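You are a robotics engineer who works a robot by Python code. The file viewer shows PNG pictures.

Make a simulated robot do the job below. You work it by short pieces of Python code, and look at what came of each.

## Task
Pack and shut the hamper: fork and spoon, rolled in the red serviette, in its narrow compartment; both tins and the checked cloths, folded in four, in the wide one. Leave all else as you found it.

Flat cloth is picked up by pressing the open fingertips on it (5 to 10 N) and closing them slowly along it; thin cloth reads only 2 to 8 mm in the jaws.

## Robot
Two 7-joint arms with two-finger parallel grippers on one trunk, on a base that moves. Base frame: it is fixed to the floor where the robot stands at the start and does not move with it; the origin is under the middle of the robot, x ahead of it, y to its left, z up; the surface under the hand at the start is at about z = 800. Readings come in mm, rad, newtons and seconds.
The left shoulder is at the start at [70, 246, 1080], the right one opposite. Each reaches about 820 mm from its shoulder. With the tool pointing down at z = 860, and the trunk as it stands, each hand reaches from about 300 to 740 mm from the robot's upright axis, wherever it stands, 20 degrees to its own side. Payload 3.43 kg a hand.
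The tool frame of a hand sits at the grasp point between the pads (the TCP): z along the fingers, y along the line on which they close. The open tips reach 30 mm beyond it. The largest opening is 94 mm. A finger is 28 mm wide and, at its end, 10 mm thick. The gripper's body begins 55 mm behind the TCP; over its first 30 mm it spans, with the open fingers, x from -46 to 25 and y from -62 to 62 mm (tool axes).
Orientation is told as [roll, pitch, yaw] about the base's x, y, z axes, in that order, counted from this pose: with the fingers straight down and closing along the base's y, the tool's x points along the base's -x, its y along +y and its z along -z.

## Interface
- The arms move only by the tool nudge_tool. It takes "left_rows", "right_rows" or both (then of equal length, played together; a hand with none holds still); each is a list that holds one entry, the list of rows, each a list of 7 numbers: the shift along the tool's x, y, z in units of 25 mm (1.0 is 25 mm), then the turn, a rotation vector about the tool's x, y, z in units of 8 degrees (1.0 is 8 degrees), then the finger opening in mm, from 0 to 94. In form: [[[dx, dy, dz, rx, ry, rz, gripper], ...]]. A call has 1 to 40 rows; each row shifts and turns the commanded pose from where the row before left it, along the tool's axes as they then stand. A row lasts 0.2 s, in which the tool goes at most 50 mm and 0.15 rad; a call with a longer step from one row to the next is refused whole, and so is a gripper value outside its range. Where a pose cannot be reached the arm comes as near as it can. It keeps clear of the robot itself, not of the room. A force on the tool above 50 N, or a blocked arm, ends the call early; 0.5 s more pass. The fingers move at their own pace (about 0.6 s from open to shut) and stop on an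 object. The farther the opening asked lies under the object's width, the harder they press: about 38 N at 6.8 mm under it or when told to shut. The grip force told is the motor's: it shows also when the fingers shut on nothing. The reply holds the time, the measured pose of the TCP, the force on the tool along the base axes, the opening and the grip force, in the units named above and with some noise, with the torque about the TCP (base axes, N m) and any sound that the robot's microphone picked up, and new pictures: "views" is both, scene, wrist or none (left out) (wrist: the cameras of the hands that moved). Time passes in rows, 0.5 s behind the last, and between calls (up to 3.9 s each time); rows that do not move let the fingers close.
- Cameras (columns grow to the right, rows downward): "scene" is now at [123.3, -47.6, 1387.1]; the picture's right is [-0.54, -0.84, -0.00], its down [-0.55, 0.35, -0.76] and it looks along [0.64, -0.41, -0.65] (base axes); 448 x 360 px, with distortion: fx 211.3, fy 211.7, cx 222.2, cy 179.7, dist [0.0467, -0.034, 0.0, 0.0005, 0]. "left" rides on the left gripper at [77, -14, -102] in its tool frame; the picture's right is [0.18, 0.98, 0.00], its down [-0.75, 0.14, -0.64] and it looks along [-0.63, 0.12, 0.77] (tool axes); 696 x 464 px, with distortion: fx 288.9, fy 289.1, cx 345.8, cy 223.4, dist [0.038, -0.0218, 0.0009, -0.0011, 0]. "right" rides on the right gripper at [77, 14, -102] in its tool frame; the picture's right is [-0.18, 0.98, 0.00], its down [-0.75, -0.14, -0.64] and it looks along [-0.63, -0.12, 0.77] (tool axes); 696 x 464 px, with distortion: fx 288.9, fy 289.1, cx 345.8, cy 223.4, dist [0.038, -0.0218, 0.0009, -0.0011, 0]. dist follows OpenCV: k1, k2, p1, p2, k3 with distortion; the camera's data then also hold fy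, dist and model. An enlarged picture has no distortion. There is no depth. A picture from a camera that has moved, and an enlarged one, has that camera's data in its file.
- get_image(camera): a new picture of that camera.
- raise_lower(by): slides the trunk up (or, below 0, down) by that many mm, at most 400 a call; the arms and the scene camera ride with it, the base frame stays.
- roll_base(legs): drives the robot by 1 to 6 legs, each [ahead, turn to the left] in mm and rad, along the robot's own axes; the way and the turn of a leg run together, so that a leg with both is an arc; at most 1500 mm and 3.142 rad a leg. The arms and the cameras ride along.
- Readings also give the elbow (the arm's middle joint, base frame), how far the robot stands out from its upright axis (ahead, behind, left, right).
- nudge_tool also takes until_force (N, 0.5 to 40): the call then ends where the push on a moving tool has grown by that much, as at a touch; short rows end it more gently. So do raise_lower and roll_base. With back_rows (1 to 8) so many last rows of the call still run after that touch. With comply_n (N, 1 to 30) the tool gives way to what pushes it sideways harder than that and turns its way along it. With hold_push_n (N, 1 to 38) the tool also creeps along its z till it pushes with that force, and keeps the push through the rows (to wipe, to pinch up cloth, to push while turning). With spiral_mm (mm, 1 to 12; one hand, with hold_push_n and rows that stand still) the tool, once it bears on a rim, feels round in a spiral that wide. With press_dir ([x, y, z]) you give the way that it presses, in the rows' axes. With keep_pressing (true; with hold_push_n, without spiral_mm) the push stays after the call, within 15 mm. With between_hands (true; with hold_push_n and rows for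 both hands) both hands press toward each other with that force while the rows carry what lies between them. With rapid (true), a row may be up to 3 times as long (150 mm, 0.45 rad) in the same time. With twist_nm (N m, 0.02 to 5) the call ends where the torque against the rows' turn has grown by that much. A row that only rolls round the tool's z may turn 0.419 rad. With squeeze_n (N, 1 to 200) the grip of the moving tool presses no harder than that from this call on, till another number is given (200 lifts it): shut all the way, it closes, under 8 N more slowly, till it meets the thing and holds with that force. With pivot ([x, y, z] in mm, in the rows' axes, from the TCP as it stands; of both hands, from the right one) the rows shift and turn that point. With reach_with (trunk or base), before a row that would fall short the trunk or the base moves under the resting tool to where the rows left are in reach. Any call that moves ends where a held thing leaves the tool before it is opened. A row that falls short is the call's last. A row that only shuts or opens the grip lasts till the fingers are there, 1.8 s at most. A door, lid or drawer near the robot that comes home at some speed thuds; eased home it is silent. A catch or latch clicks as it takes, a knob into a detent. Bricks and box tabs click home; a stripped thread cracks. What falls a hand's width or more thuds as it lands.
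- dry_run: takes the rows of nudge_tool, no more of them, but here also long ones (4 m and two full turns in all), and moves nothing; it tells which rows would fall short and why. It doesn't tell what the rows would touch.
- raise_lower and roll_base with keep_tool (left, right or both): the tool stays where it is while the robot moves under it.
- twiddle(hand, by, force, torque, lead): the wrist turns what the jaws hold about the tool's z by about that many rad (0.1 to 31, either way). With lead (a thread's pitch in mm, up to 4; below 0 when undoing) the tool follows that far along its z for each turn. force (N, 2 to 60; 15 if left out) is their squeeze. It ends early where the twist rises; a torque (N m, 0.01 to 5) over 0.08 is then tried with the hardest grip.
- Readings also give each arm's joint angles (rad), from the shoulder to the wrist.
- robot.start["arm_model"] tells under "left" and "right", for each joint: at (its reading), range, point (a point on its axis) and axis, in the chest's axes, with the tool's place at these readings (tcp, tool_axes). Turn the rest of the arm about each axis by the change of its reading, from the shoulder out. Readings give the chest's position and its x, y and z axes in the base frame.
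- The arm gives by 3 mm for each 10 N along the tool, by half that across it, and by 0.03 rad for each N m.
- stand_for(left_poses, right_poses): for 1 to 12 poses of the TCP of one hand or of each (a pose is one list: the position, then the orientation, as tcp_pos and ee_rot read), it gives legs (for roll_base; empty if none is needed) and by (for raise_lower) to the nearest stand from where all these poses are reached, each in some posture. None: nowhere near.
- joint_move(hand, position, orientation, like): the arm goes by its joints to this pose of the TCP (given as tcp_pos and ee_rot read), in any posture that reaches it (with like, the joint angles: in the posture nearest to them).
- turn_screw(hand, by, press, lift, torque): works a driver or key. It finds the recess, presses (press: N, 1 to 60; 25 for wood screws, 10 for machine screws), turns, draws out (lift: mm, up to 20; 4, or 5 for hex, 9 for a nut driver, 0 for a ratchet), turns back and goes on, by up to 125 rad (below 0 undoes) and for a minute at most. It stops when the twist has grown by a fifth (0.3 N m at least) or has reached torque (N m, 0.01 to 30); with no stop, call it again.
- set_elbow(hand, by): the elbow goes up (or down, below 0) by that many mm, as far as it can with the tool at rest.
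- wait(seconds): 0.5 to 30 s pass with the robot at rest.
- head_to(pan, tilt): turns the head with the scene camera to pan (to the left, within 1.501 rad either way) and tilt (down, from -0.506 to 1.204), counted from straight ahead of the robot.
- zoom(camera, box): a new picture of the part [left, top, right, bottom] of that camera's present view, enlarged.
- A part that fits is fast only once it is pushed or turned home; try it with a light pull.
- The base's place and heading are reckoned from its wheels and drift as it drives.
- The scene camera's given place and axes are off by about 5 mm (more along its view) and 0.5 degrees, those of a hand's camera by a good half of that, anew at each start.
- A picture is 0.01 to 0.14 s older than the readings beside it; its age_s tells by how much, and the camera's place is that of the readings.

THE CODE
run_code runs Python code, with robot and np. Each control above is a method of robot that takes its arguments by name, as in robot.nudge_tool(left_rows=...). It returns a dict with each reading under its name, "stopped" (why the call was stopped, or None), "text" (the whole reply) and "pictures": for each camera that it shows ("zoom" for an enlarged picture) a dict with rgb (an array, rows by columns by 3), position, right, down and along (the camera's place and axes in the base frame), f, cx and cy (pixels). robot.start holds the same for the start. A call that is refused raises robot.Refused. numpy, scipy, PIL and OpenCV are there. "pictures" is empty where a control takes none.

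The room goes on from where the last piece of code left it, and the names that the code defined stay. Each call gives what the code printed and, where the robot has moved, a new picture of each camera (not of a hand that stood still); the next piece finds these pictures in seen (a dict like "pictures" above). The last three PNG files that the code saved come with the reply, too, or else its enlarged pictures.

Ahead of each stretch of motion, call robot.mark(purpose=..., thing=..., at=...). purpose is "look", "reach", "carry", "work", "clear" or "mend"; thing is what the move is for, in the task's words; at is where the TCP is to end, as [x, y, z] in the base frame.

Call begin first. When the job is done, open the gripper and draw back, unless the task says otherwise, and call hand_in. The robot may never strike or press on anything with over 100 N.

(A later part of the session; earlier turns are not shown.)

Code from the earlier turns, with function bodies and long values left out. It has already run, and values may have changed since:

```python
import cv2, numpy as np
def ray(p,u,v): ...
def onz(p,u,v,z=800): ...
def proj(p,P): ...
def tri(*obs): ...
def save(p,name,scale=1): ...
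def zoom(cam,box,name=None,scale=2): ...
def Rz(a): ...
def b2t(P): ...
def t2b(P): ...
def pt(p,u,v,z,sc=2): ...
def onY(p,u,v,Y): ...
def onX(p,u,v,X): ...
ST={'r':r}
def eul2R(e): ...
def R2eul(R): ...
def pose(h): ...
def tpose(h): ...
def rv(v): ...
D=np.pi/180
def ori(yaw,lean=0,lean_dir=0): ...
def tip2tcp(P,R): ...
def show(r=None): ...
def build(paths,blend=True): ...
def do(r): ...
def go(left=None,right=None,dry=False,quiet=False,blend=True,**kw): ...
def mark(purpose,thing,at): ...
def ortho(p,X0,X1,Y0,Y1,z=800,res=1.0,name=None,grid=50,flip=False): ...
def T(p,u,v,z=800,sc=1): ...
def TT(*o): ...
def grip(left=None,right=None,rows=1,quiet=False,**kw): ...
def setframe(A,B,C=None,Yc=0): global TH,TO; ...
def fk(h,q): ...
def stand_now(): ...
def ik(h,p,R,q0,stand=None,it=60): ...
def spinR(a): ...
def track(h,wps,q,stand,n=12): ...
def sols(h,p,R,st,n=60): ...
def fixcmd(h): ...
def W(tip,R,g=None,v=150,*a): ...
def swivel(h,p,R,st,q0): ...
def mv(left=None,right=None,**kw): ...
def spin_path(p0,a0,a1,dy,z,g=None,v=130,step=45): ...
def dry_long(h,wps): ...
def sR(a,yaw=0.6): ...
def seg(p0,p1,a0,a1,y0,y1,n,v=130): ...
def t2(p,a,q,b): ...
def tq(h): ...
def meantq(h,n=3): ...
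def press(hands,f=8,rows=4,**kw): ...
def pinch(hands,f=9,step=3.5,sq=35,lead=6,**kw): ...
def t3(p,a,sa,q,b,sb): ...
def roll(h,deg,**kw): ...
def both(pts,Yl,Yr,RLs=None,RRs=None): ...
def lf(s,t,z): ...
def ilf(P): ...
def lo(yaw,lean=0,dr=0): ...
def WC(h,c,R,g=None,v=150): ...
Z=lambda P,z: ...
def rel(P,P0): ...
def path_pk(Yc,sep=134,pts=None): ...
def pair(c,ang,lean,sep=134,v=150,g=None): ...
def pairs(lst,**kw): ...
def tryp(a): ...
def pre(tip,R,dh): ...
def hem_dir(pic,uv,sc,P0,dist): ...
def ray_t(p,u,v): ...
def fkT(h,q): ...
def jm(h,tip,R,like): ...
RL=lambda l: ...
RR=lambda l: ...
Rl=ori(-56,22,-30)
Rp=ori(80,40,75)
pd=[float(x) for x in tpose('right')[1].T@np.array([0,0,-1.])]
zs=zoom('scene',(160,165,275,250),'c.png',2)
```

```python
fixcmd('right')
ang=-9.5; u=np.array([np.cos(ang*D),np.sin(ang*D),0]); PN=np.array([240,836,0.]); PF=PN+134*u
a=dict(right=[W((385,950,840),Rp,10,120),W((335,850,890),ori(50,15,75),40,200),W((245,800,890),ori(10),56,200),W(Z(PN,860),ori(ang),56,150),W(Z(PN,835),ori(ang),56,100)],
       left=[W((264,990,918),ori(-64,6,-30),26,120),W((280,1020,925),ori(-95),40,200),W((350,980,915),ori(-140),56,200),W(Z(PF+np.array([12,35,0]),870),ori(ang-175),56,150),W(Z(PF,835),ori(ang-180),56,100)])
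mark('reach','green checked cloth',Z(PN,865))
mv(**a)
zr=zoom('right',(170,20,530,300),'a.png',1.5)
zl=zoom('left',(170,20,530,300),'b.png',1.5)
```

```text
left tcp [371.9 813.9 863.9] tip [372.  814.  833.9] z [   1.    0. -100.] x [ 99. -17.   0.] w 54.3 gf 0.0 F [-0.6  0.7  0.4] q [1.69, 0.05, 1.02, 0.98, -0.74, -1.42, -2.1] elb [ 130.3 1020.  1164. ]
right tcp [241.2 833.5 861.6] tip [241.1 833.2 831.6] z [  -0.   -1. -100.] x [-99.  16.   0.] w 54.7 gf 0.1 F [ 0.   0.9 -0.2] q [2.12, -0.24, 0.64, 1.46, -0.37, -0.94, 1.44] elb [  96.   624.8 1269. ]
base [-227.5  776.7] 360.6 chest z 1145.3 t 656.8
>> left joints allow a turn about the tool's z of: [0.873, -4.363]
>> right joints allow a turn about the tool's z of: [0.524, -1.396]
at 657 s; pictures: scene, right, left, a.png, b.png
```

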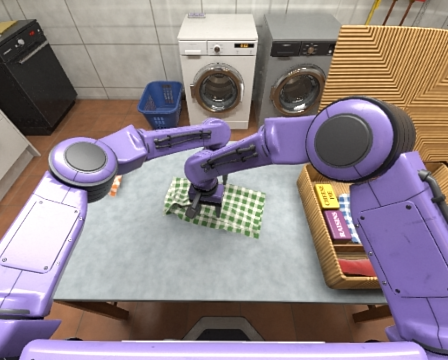

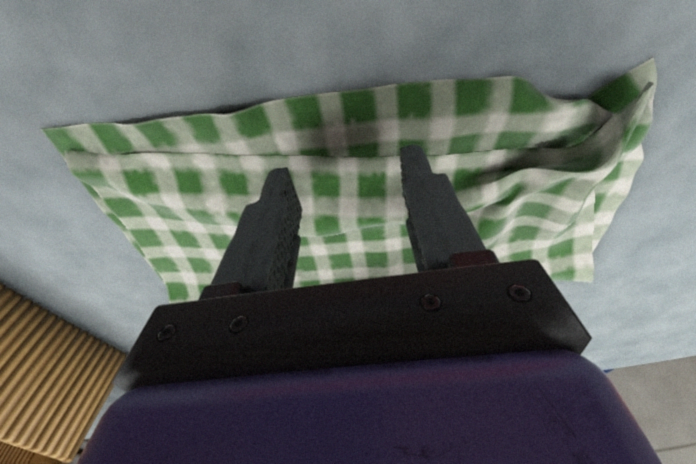

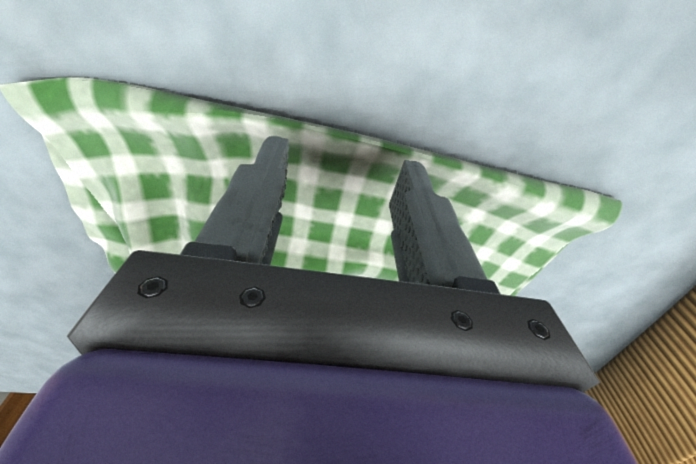

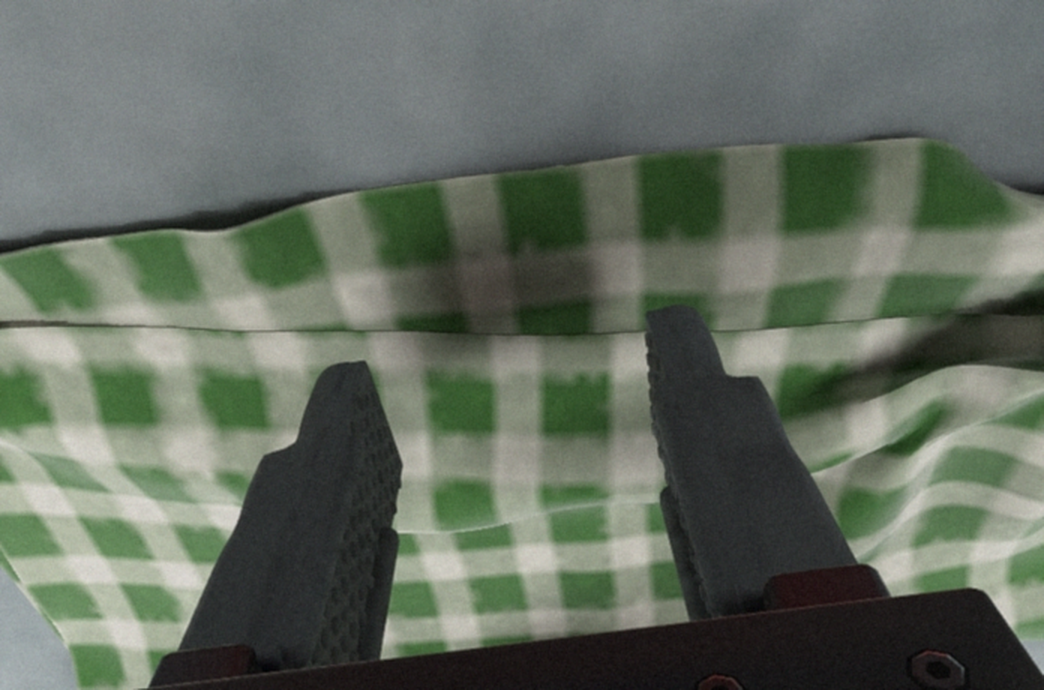

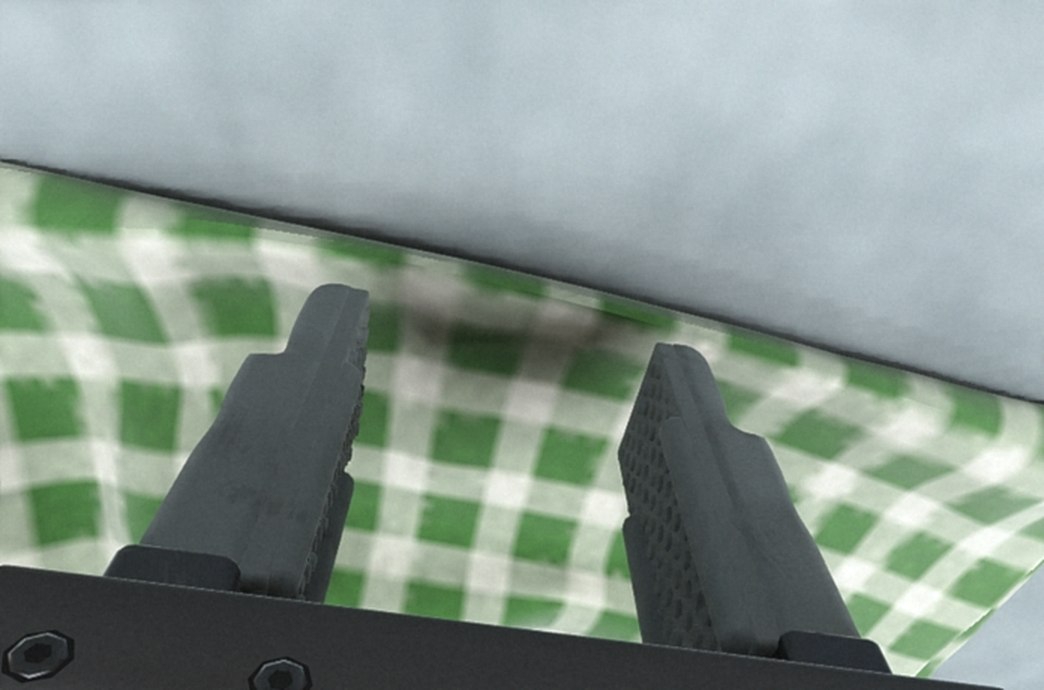

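```python
pr=seen['right']; pl=seen['left']
for nm,p,uv,sc in [('lowhem mid',zr,(497,175),1.5),('tophem mid',zr,(540,335),1.5),('LRcorner',pr,(42,128),1),('TRcorner',pr,(64,152),1),('LLcorner',pr,(654,58),1),('TLcorner',pr,(652,83),1),('foldL',pl,(0,84),1),('foldR',pl,(620,202),1),('foldmid',zl,(465,262),1.5)]:
    P=T(p,*uv,z=804,sc=sc); print(nm,P,rel(Z(P,0),PN))
```

```text
lowhem mid [208.3 841.3 804. ] [-32.2   0. ]
tophem mid [246.2 838.2 804. ] [5.8 3.2]
LRcorner [170.1 676.4 804. ] [ -42.6 -169. ]
TRcorner [185.1 674.8 804. ] [ -27.5 -168.1]
LLcorner [244.6 989.2 804. ] [-20.7 151.9]
TLcorner [257.4 991.2 804. ] [ -8.4 155.9]
foldL [405.5 995.4 804. ] [136.9 184.5]
foldR [338.3 628.8 804. ] [ 131.2 -188.2]
foldmid [385.9 825.4 804. ] [145.6  13.7]
at 657 s; pictures: none, as the robot has not moved
```

```python
PN=np.array([240.5,835,0.]); PF=PN+132*u+np.array([0,-1.5,0])
mark('work','green checked cloth',Z(PN,834))
mv(right=[W(Z(PN,805),ori(ang),56,60)],left=[W(Z(PF,805),ori(ang-180),56,60)],quiet=True)
pinch(['left','right'],f=10,step=3.5)
zr=zoom('right',(170,20,530,300),'a.png',1.5)
zl=zoom('left',(170,20,530,300),'b.png',1.5)
```

```text
STOPPED: stopped in row 20 (left hand): the held thing left the tool; the commanded pose is now the measured one
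left tcp [370.3 811.4 832.2] tip [370.3 811.2 802.2] z [  -0.   -0. -100.] x [ 99. -16.   0.] w 6.1 gf 1.3 F [-1.5  0.1  3.7] q [1.63, 0.02, 0.99, 0.93, -0.76, -1.37, -2.14] elb [ 131.5 1012.8 1145. ]
right tcp [241.7 832.2 831.9] tip [241.9 832.1 801.9] z [   0.   -0. -100.] x [-99.  17.  -0.] w 7.2 gf 0.3 F [-1.   1.5  1.6] q [2.04, -0.24, 0.64, 1.44, -0.47, -0.89, 1.48] elb [ 105.3  623.7 1247. ]
base [-227.5  776.7] 360.6 chest z 1144.2 t 665.2
>> left_mean force: [-0.13, -0.4, 9.28]
>> right_mean force: [-0.13, -1.0, 9.35]
>> left joints allow a turn about the tool's z of: [0.873, -4.363]
>> right joints allow a turn about the tool's z of: [0.698, -0.873]
>> stopped in row 20 (left hand): the held thing left the tool; the commanded pose is now the measured one
at 665 s; pictures: scene, right, left, a.png, b.png
```

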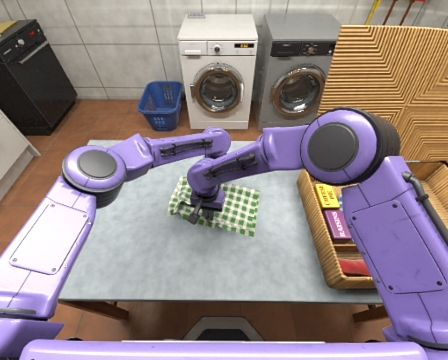

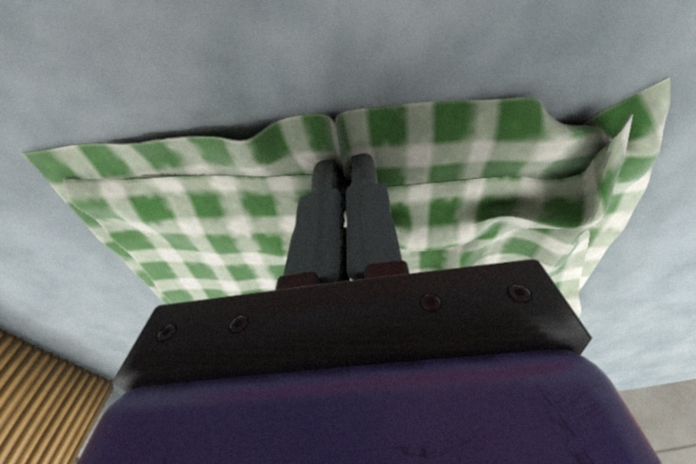

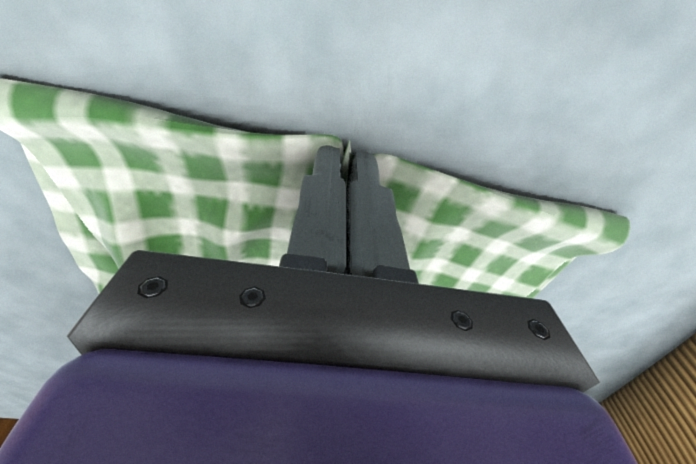

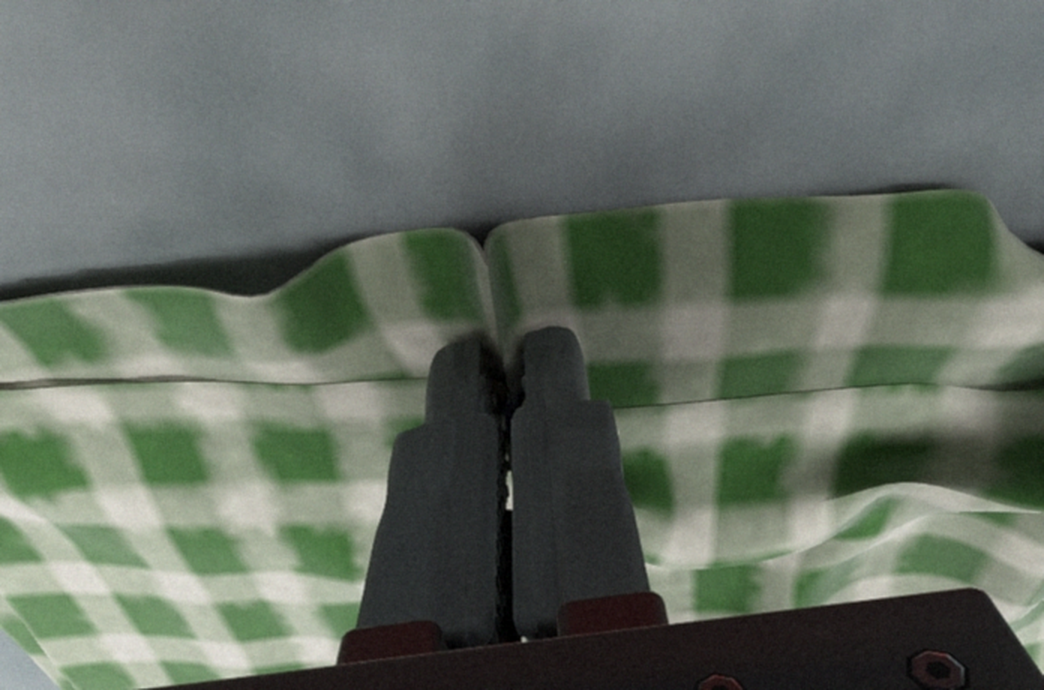

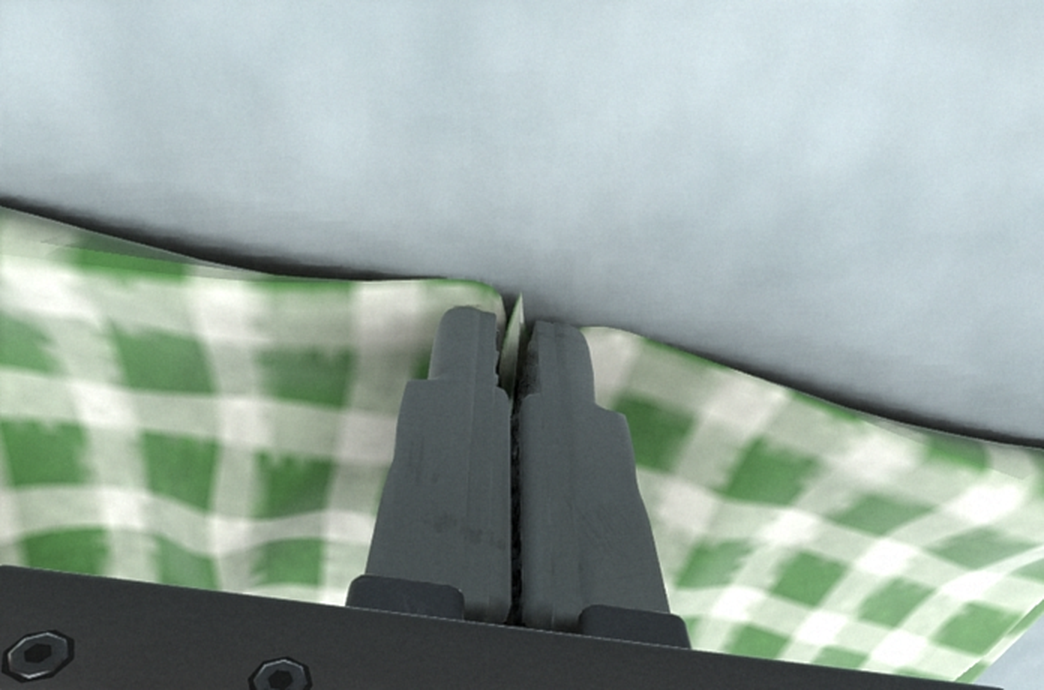

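```python
ST['g']['left']=0.; ST['g']['right']=0.
r=do(robot.nudge_tool(left_rows=[[[0,0,0,0,0,0,0.]]*4],right_rows=[[[0,0,0,0,0,0,0.]]*4],squeeze_n=35)); show()
zr=zoom('right',(260,80,430,240),'a.png',1.5)
zl=zoom('left',(260,80,430,240),'b.png',1.5)
zs=zoom('scene',(160,165,275,250),'c.png',2)
```

```text
left tcp [370.8 811.4 832.3] tip [370.8 811.3 802.3] z [  -0.   -0. -100.] x [ 99. -16.   0.] w 2.3 gf 38.5 F [-1.9  0.4  3.2] q [1.63, 0.02, 0.99, 0.92, -0.76, -1.37, -2.14] elb [ 130.6 1012.4 1145. ]
right tcp [241.8 832.2 831.9] tip [242.  832.1 801.9] z [   1.   -0. -100.] x [-99.  17.  -1.] w 2.7 gf 31.4 F [0.  1.1 1.2] q [2.04, -0.24, 0.64, 1.44, -0.47, -0.89, 1.48] elb [ 104.9  624.6 1247. ]
base [-227.5  776.7] 360.6 chest z 1144.5 t 666.4
>> left_mean force: [1.42, -0.96, 3.09]
>> right_mean force: [-0.33, -1.28, 1.02]
>> left joints allow a turn about the tool's z of: [0.873, -4.363]
>> right joints allow a turn about the tool's z of: [0.698, -0.873]
at 666 s; pictures: scene, right, left, a.png, b.png, c.png
```

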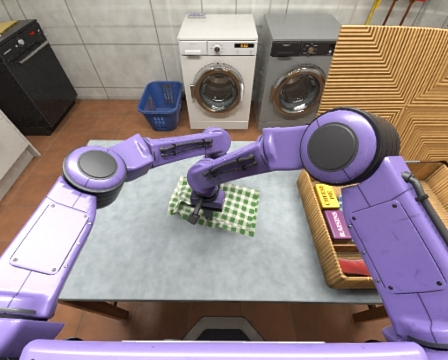

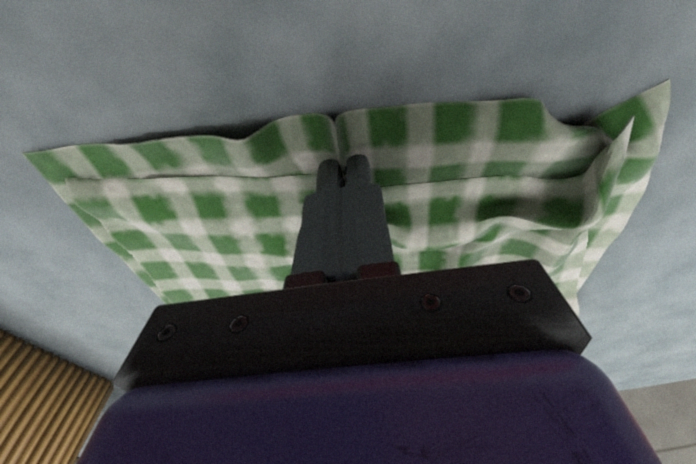

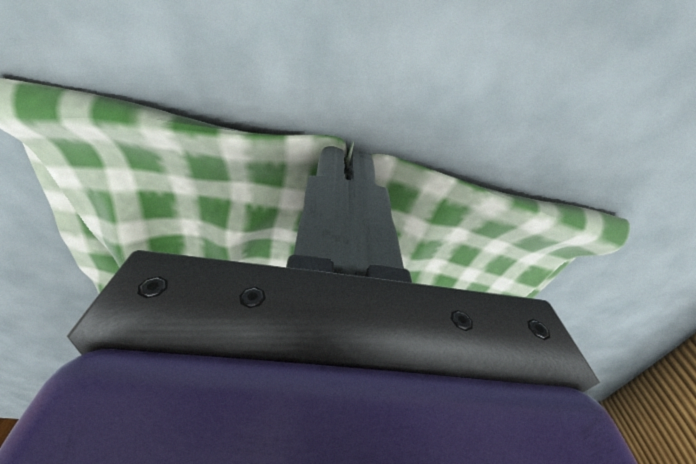

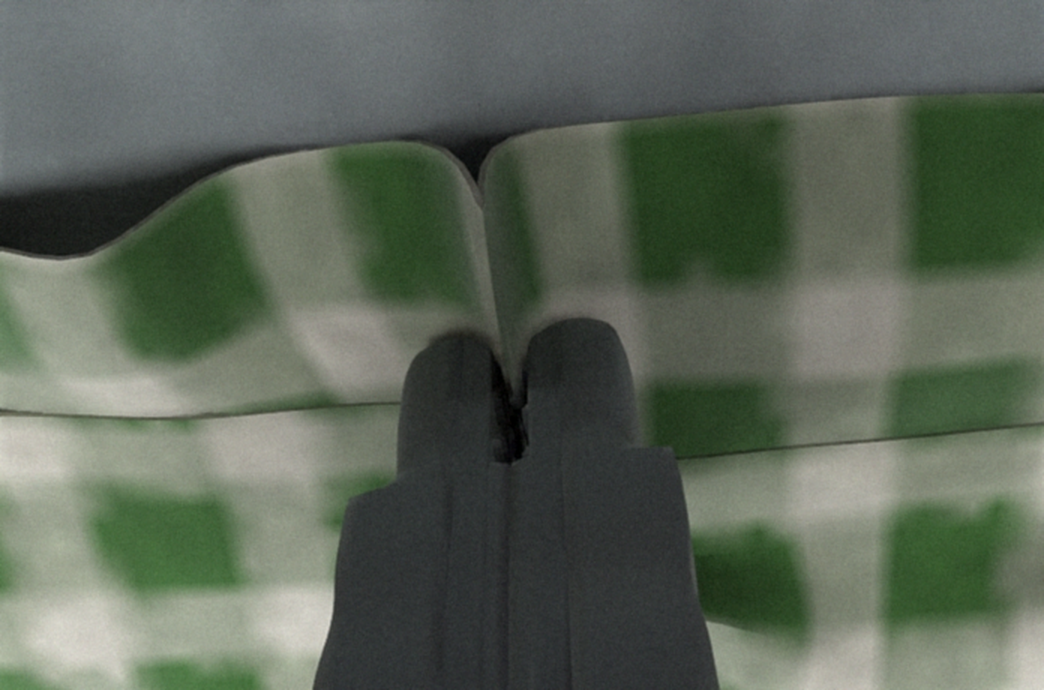

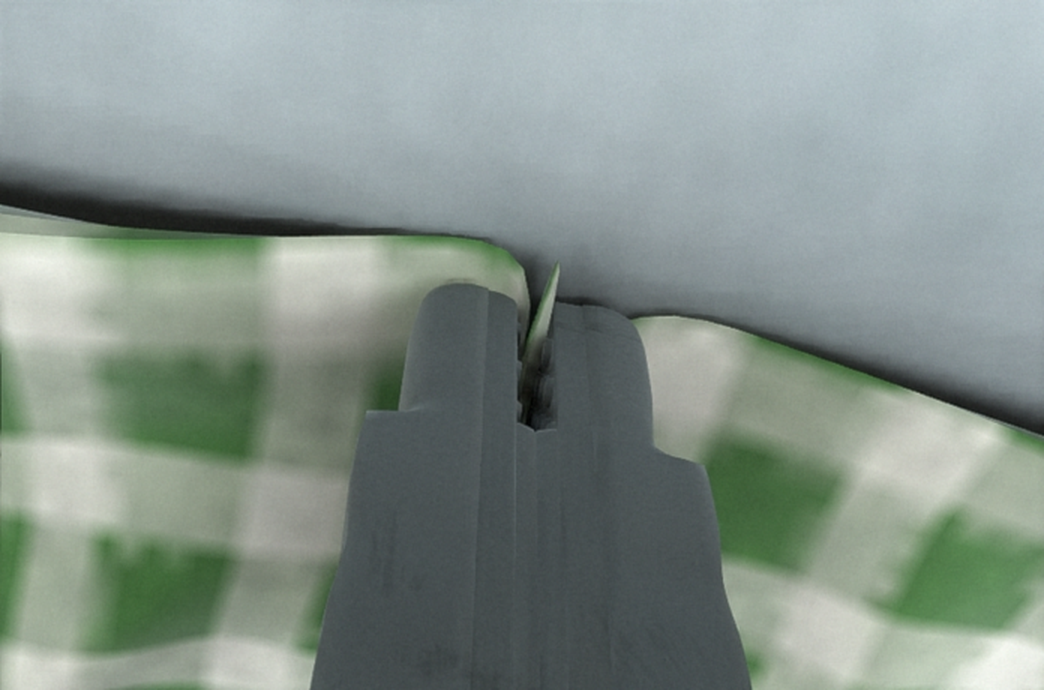

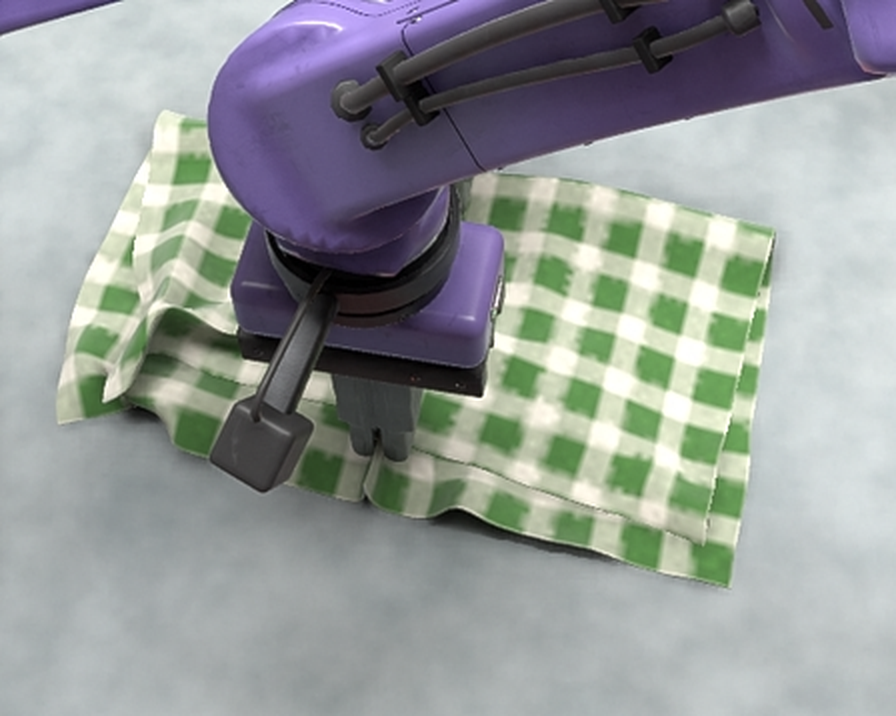

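```python
fixcmd('left'); fixcmd('right')
tR=tpose('right'); tR=tR[0]+30*tR[1][:,2]; tL=tpose('left'); tL=tL[0]+30*tL[1][:,2]
sep=np.linalg.norm((tL-tR)[:2]); ang=np.degrees(np.arctan2(*(tL-tR)[1::-1])); c=(tL+tR)/2; print(sep,ang,c)
mark('work','green checked cloth',Z(tR,1030))
mv(**pairs([(Z(c,840),ang,0),(Z(c,900),ang,0)],sep=sep+1,v=90))
zr=zoom('right',(170,20,530,300),'a.png',1.5)
zl=zoom('left',(170,20,530,300),'b.png',1.5)
zs=zoom('scene',(150,160,275,255),'c.png',2)
```

```text
130.46791022562994 -9.197013310232645 [306.4 821.7 802.1]
left tcp [371.8 811.7 928. ] tip [371.8 811.5 898. ] z [  -0.   -0. -100.] x [ 99. -16.   0.] w 2.3 gf 38.3 F [-0.8 -0.  -0.5] q [1.81, 0.07, 1.04, 1.02, -0.63, -1.52, -2.07] elb [ 126.4 1025.9 1200. ]
right tcp [242.6 832.5 925.5] tip [242.6 832.4 895.5] z [  -0.   -0. -100.] x [-99.  16.   0.] w 2.7 gf 31.2 F [ 0.2  0.8 -1.3] q [2.34, -0.29, 0.6, 1.51, -0.07, -0.99, 1.28] elb [  59.9  635.3 1317. ]
base [-227.5  776.7] 360.6 chest z 1144.8 t 668.9
>> left joints allow a turn about the tool's z of: [0.873, -1.222]
>> right joints allow a turn about the tool's z of: [0.0, 0.0]
at 669 s; pictures: scene, right, left, a.png, b.png, c.png
```

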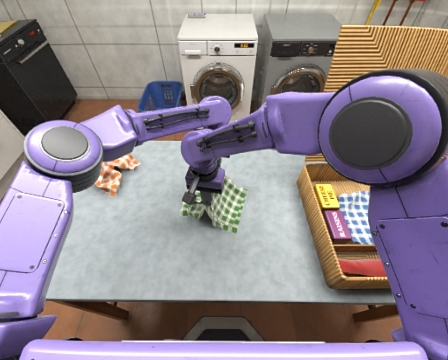

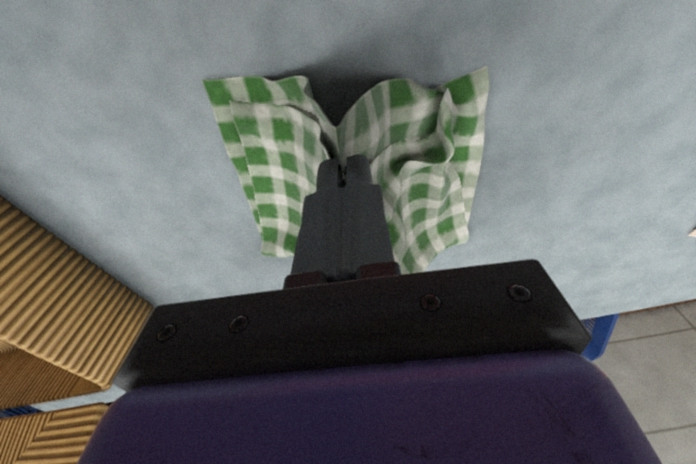

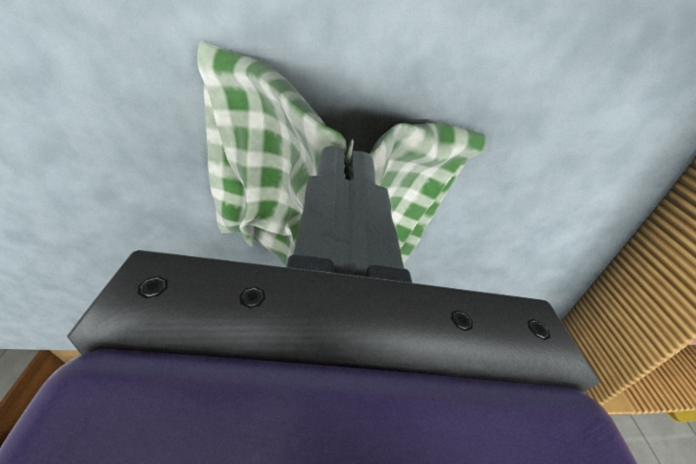

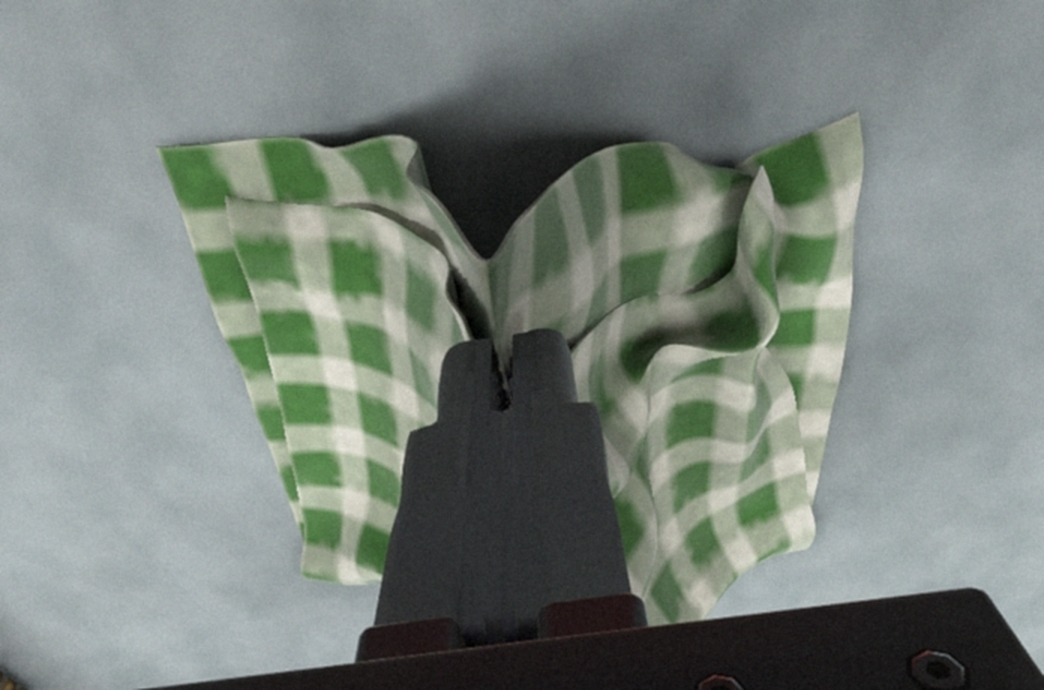

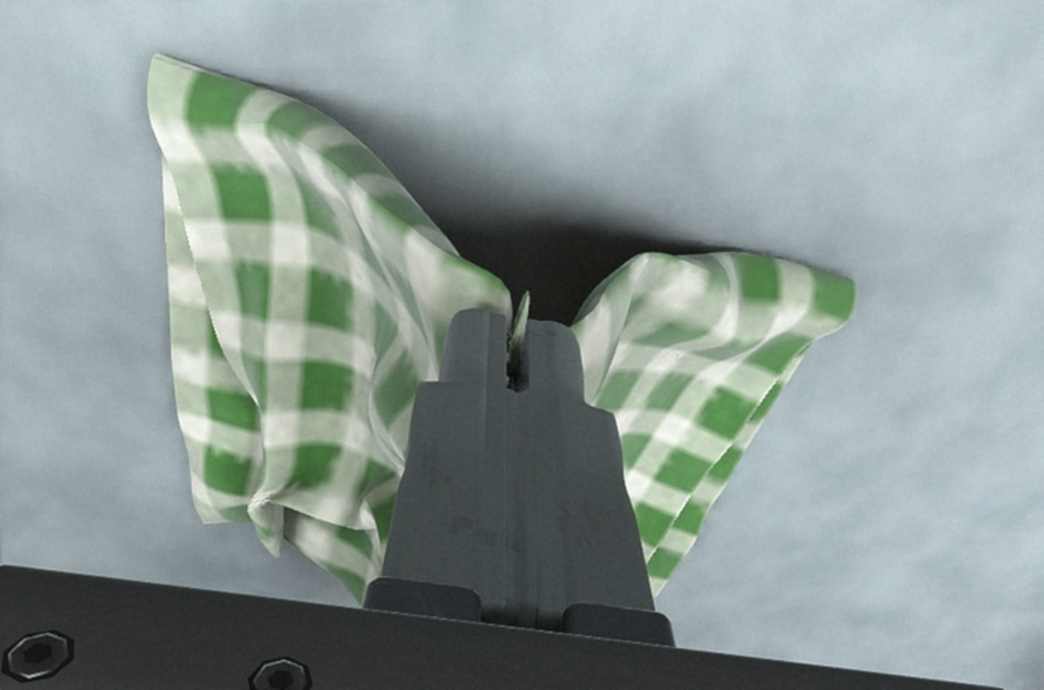

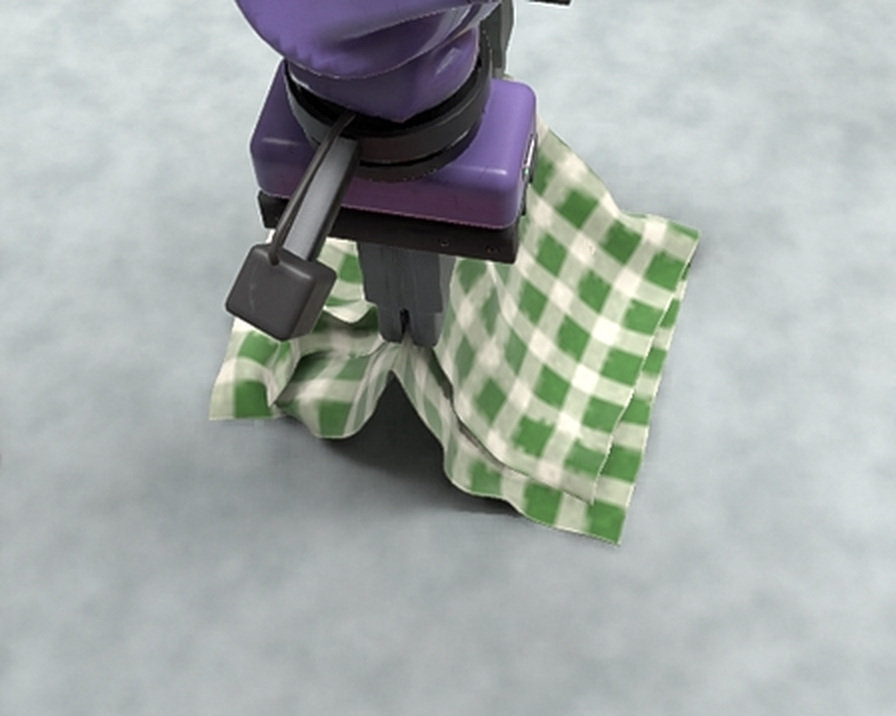

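```python
sepG=131.5
a=pairs([(Z(c,985),ang,0),((312,805,1020),20,5),((318,778,1045),55,12),((326,740,1066),90,20),((334,704,1080),122,28)],sep=sepG,v=130)
print(tryp(a))
```

```text
dry 23 rows: ["right hand would fall short: row 1, 2 (row 1: the arm would meet the robot's body; short by 7.0 mm and 0.0 rad; another posture of the arm reaches the last pose; with reach_with the robot looks for a place from which the rows are in reach)"]
at 669 s; pictures: scene
```

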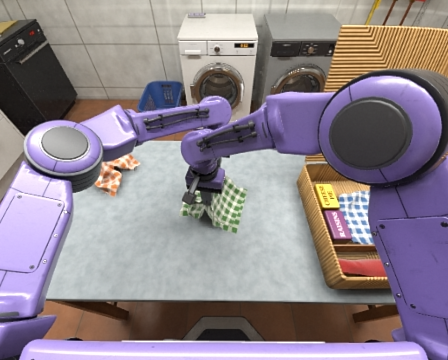

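```python
for nm,first,sp in [('sep',(Z(c,985),ang,0),134),('turn',((308,815,985),ang+8,0),131.5),('turn2',((310,805,985),ang+14,0),132.5)]:
    a=pairs([first,((314,795,1020),25,5),((318,775,1045),55,12),((326,740,1066),90,20),((334,704,1080),122,28)],sep=sp,v=130)
    print(nm,tryp(a))
```

```text
sep dry 23 rows: ["right hand would fall short: row 1, 2 (row 1: the arm would meet the robot's body; short by 7.0 mm and 0.0 rad; another posture of the arm reaches the last pose; with reach_with the robot looks for a place from which the rows are in reach)"]

turn dry 22 rows: ["right hand would fall short: row 1 (row 1: the arm would meet the robot's body; short by 12.0 mm and 0.017 rad; another posture of the arm reaches the last pose; with reach_with the robot looks for a place from which the rows are in reach)"]

turn2 dry 21 rows: ["right hand would fall short: row 1 (row 1: the arm would meet the robot's body; short by 12.0 mm and 0.035 rad; another posture of the arm reaches the last pose; with reach_with the robot looks for a place from which the rows are in reach)"]
at 669 s; pictures: scene
```

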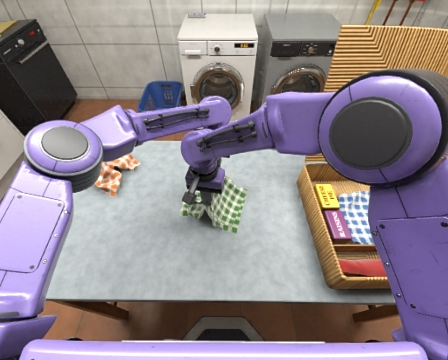

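```python
a=pairs([(Z(c,985),ang,0),((312,805,1020),20,5),((318,778,1045),55,12),((326,740,1066),90,20),((334,704,1080),122,28)],sep=sepG,v=130)
mark('carry','green checked cloth',a['right'][-1][0])
go(**a)
zs=zoom('scene',(190,80,340,230),'c.png',2)
```

```text
!! left off by [  84.6   59.  -165.7] 2.316
!! right off by [-114.   191.7 -175.1] 2.313
left tcp [371.9 811.3 940.8] tip [371.8 811.4 910.8] z [  -0.    0. -100.] x [ 99. -16.  -0.] w 2.3 gf 37.8 F [-0.8  0.3 -0.2] q [1.84, 0.07, 1.04, 1.02, -0.61, -1.55, -2.05] elb [ 124.6 1025.1 1207. ]
right tcp [242.9 832.4 931.4] tip [242.9 832.3 901.4] z [  -0.   -0. -100.] x [-99.  16.   0.] w 2.7 gf 31.5 F [-0.2  1.3 -1.1] q [2.35, -0.28, 0.61, 1.51, -0.07, -1.0, 1.29] elb [  58.1  634.5 1319. ]
base [-227.5  776.7] 360.6 chest z 1144.7 t 669.8
>> right hand out of reach, approached as far as the arm can: row 1 (row 1: the arm would meet the robot's body; short by 7.0 mm and 0.0 rad)
>> left joints allow a turn about the tool's z of: [1.047, -3.142]
>> right joints allow a turn about the tool's z of: [0.0, -0.698]
at 670 s; pictures: scene, right, left, c.png
```

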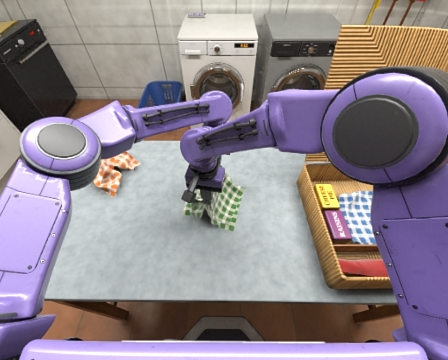

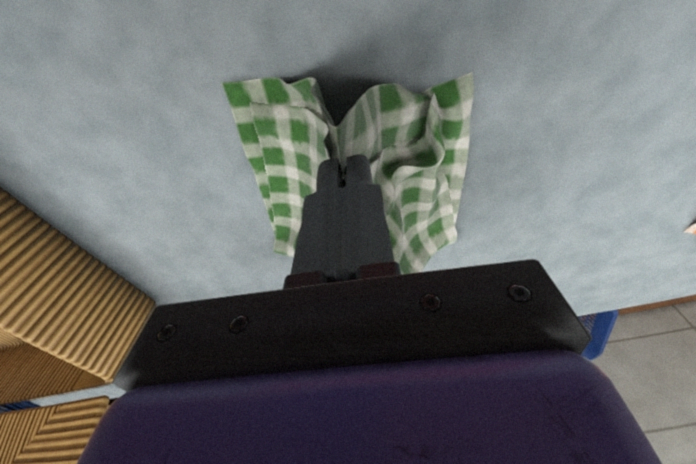

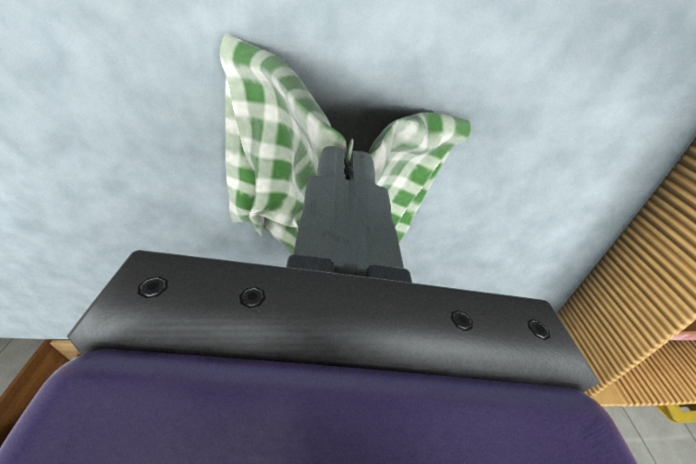

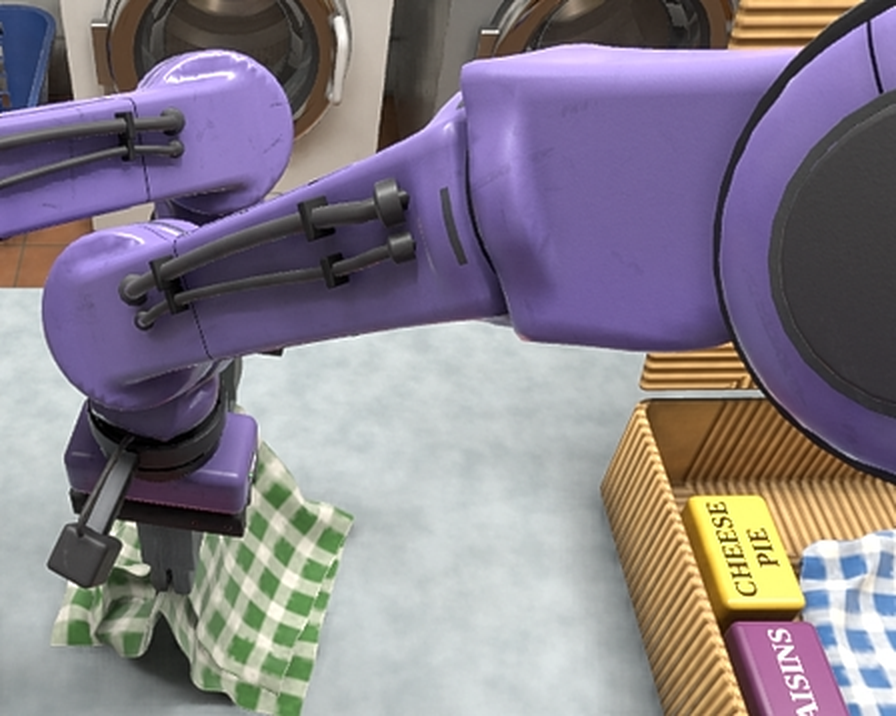

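```python
for nm,first,sp in [('same',(Z(c,985),ang,0),131.5),('sep',(Z(c,985),ang,0),134),('turn',((308,815,985),ang+8,0),131.5),('right',((306,790,985),ang,0),131.5)]:
    a=pairs([first,((314,785,1020),22,5),((318,770,1045),55,12),((326,740,1066),90,20),((334,704,1080),122,28)],sep=sp,v=130)
    print(nm,tryp(a))
```

```text
same dry 23 rows: ['right hand would fall short: row 2, 3 (row 2: the arm would meet the other arm; short by 16.0 mm and 0.0 rad; another posture of the arm reaches the last pose; with reach_with the robot looks for a place from which the rows are in reach)']

sep dry 23 rows: ['right hand would fall short: row 2, 3 (row 2: the arm would meet the other arm; short by 15.0 mm and 0.0 rad; another posture of the arm reaches the last pose; with reach_with the robot looks for a place from which the rows are in reach)']

turn dry 22 rows: ['every row is in reach']

right dry 23 rows: ['right hand would fall short: row 2, 3 (row 2: the arm would meet the other arm; short by 15.0 mm and 0.0 rad; another posture of the arm reaches the last pose; with reach_with the robot looks for a place from which the rows are in reach)']
at 670 s; pictures: scene
```

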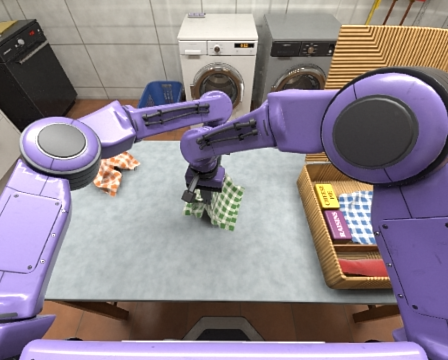

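```python
a=pairs([((308,815,985),ang+8,0),((314,785,1020),22,5),((318,770,1045),55,12),((326,740,1066),90,20),((334,704,1080),122,28)],sep=131.5,v=130)
mark('carry','green checked cloth',a['right'][-1][0])
mv(**a)
zs=zoom('scene',(190,80,340,230),'c.png',2)
```

```text
left tcp [ 286.6  752.3 1105.8] tip [ 298.6  759.7 1079.3] z [ 40.  25. -88.] x [-53.  85.  -0.] w 2.3 gf 37.5 F [ 0.4 -1.6  2. ] q [2.66, -0.26, 0.75, 1.46, -0.33, -1.33, 0.41] elb [ -10.9  935.  1378. ]
right tcp [ 355.8  639.8 1105.6] tip [ 367.8  647.2 1079.1] z [ 40.  25. -88.] x [ 53. -85.  -0.] w 2.7 gf 31.8 F [-2.   4.6 -0.6] q [2.29, 0.73, 1.03, 1.71, -0.88, -1.2, -0.92] elb [  36.   362.5 1286. ]
base [-227.5  776.7] 360.6 chest z 1144.6 t 674.9
>> left joints allow a turn about the tool's z of: [4.363, -0.175]
>> right joints allow a turn about the tool's z of: [5.236, -2.269]
at 675 s; pictures: scene, right, left, c.png
```

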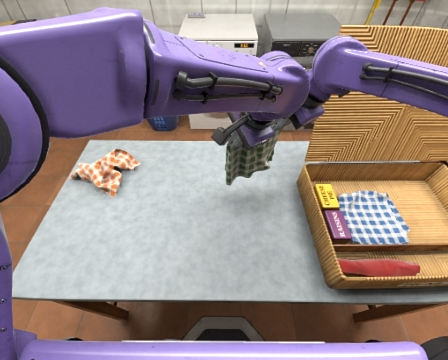

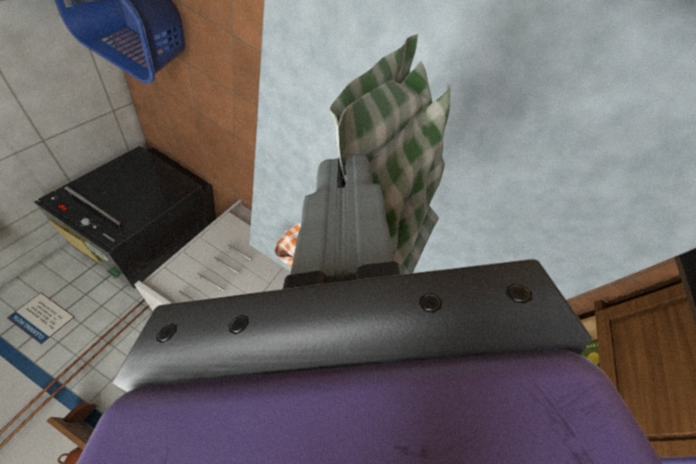

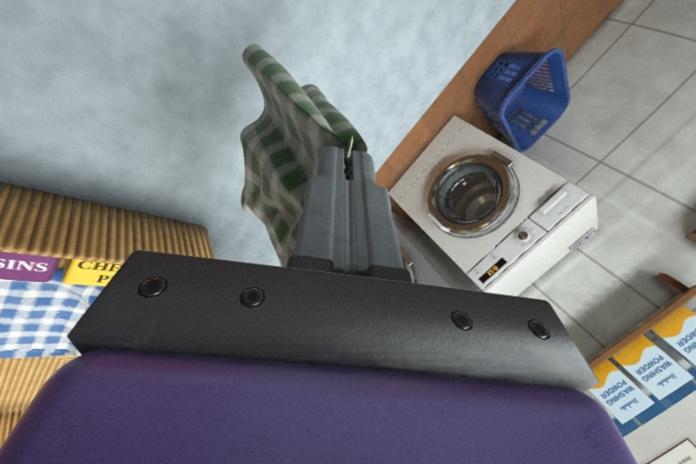

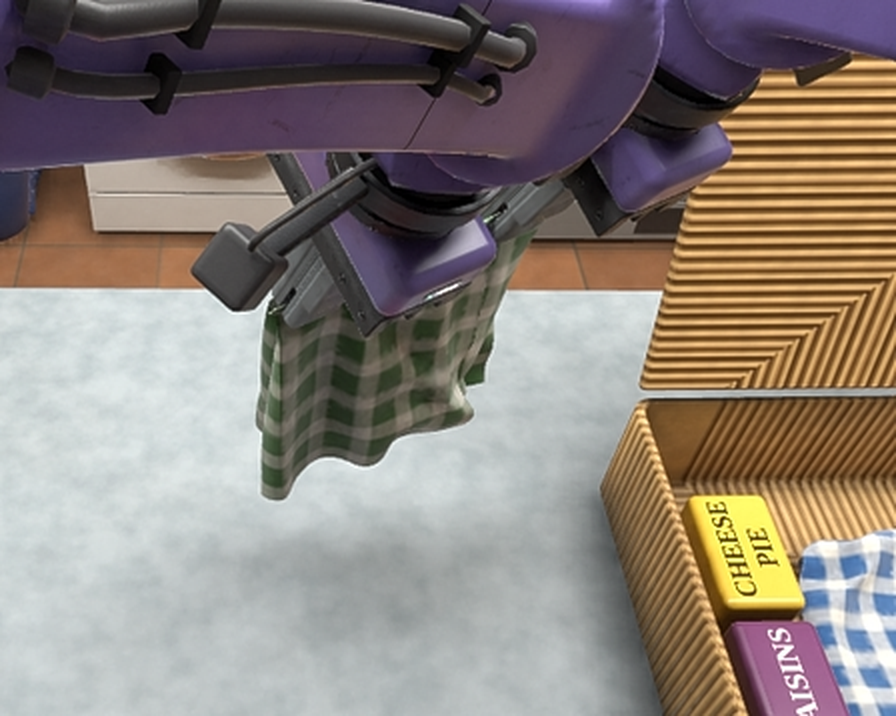

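```python
print(t3(zs,(275,498),2,seen['left'],(252,45),1))
print(t3(zs,(483,382),2,seen['right'],(416,36),1))
zr=zoom('right',(290,20,490,280),'a.png',1.5)
zl=zoom('left',(210,20,410,280),'b.png',1.5)
```

```text
(array([271.9, 772.7, 946.7]), [4.8, 4.8])
(array([393.1, 624.2, 924.3]), [1.5, 1.5])
at 675 s; pictures: a.png, b.png
```

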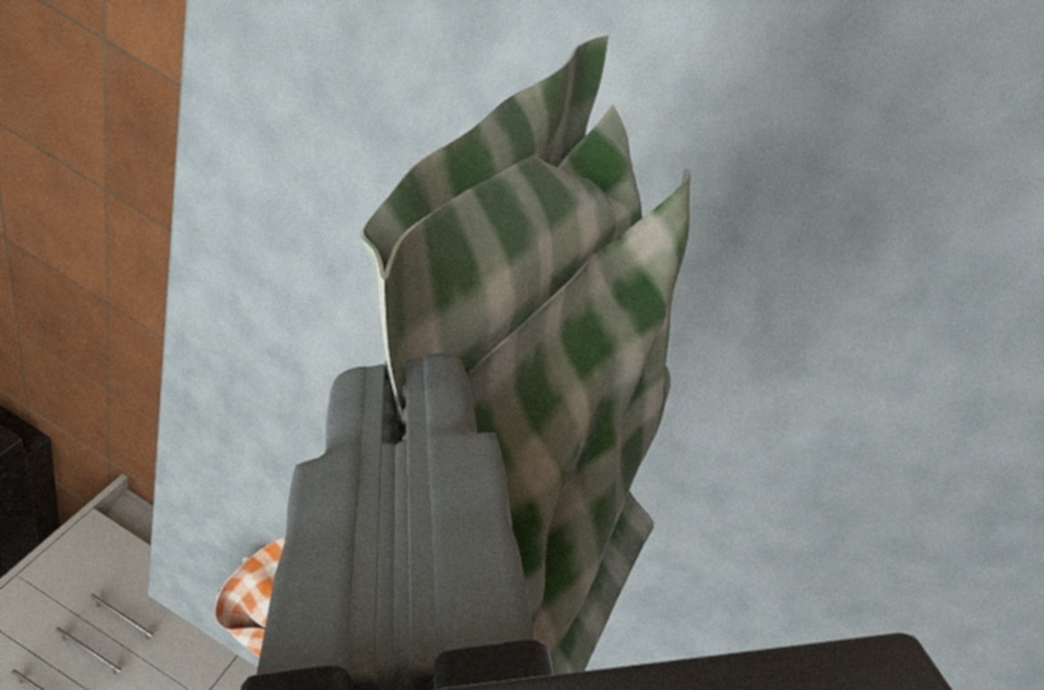

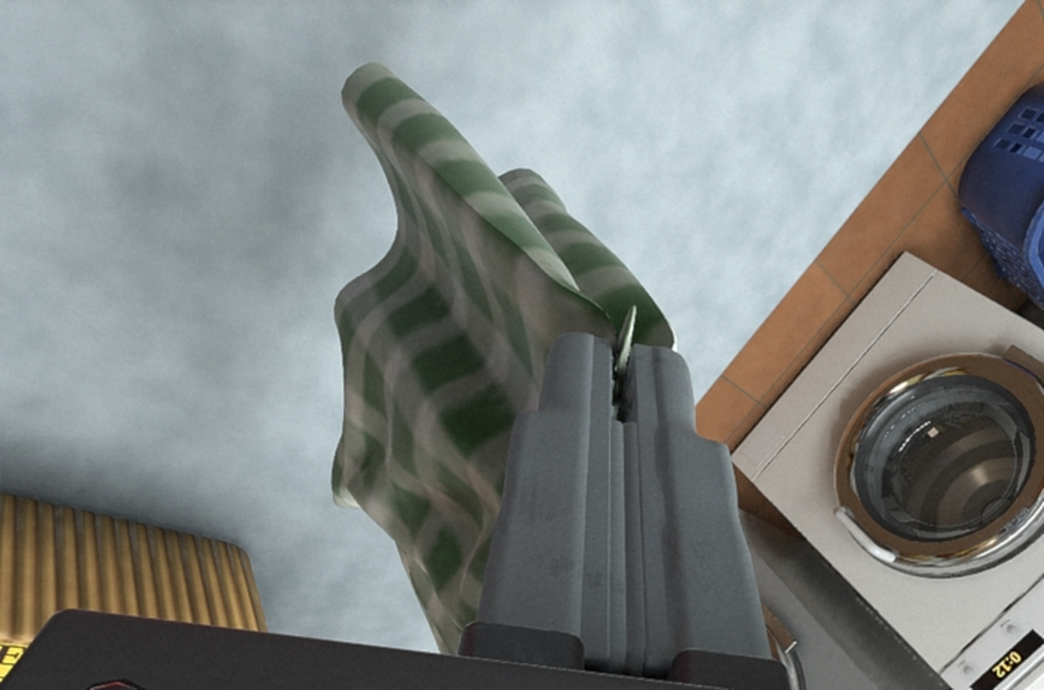

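```python
mark('carry','green checked cloth',(175,330,1106))
r=do(robot.roll_base(legs=[[0,-35*D]])); ST['cmd']={}; show()
ps=r['pictures']['scene']; save(ps,'a.png',2.5)
```

```text
left tcp [ 176.2  458.3 1106. ] tip [ 190.2  457.4 1079.5] z [ 47.  -3. -88.] x [  6. 100.  -0.] w 2.3 gf 38.4 F [-1.2 -1.8  1.6] q [2.6, -0.2, 0.81, 1.45, -0.41, -1.39, 0.47] elb [  59.2  783.4 1373. ]
right tcp [ 166.6  326.5 1104.9] tip [ 180.6  325.6 1078.4] z [ 47.  -3. -88.] x [  -7. -100.   -0.] w 2.7 gf 31.8 F [ 0.9  4.2 -0.4] q [2.29, 0.73, 1.03, 1.71, -0.88, -1.2, -0.92] elb [-255.3  288.  1286. ]
base [-226.9  776. ] 325.5 chest z 1144.2 t 678.5
at 679 s; pictures: scene, right, left, a.png
```

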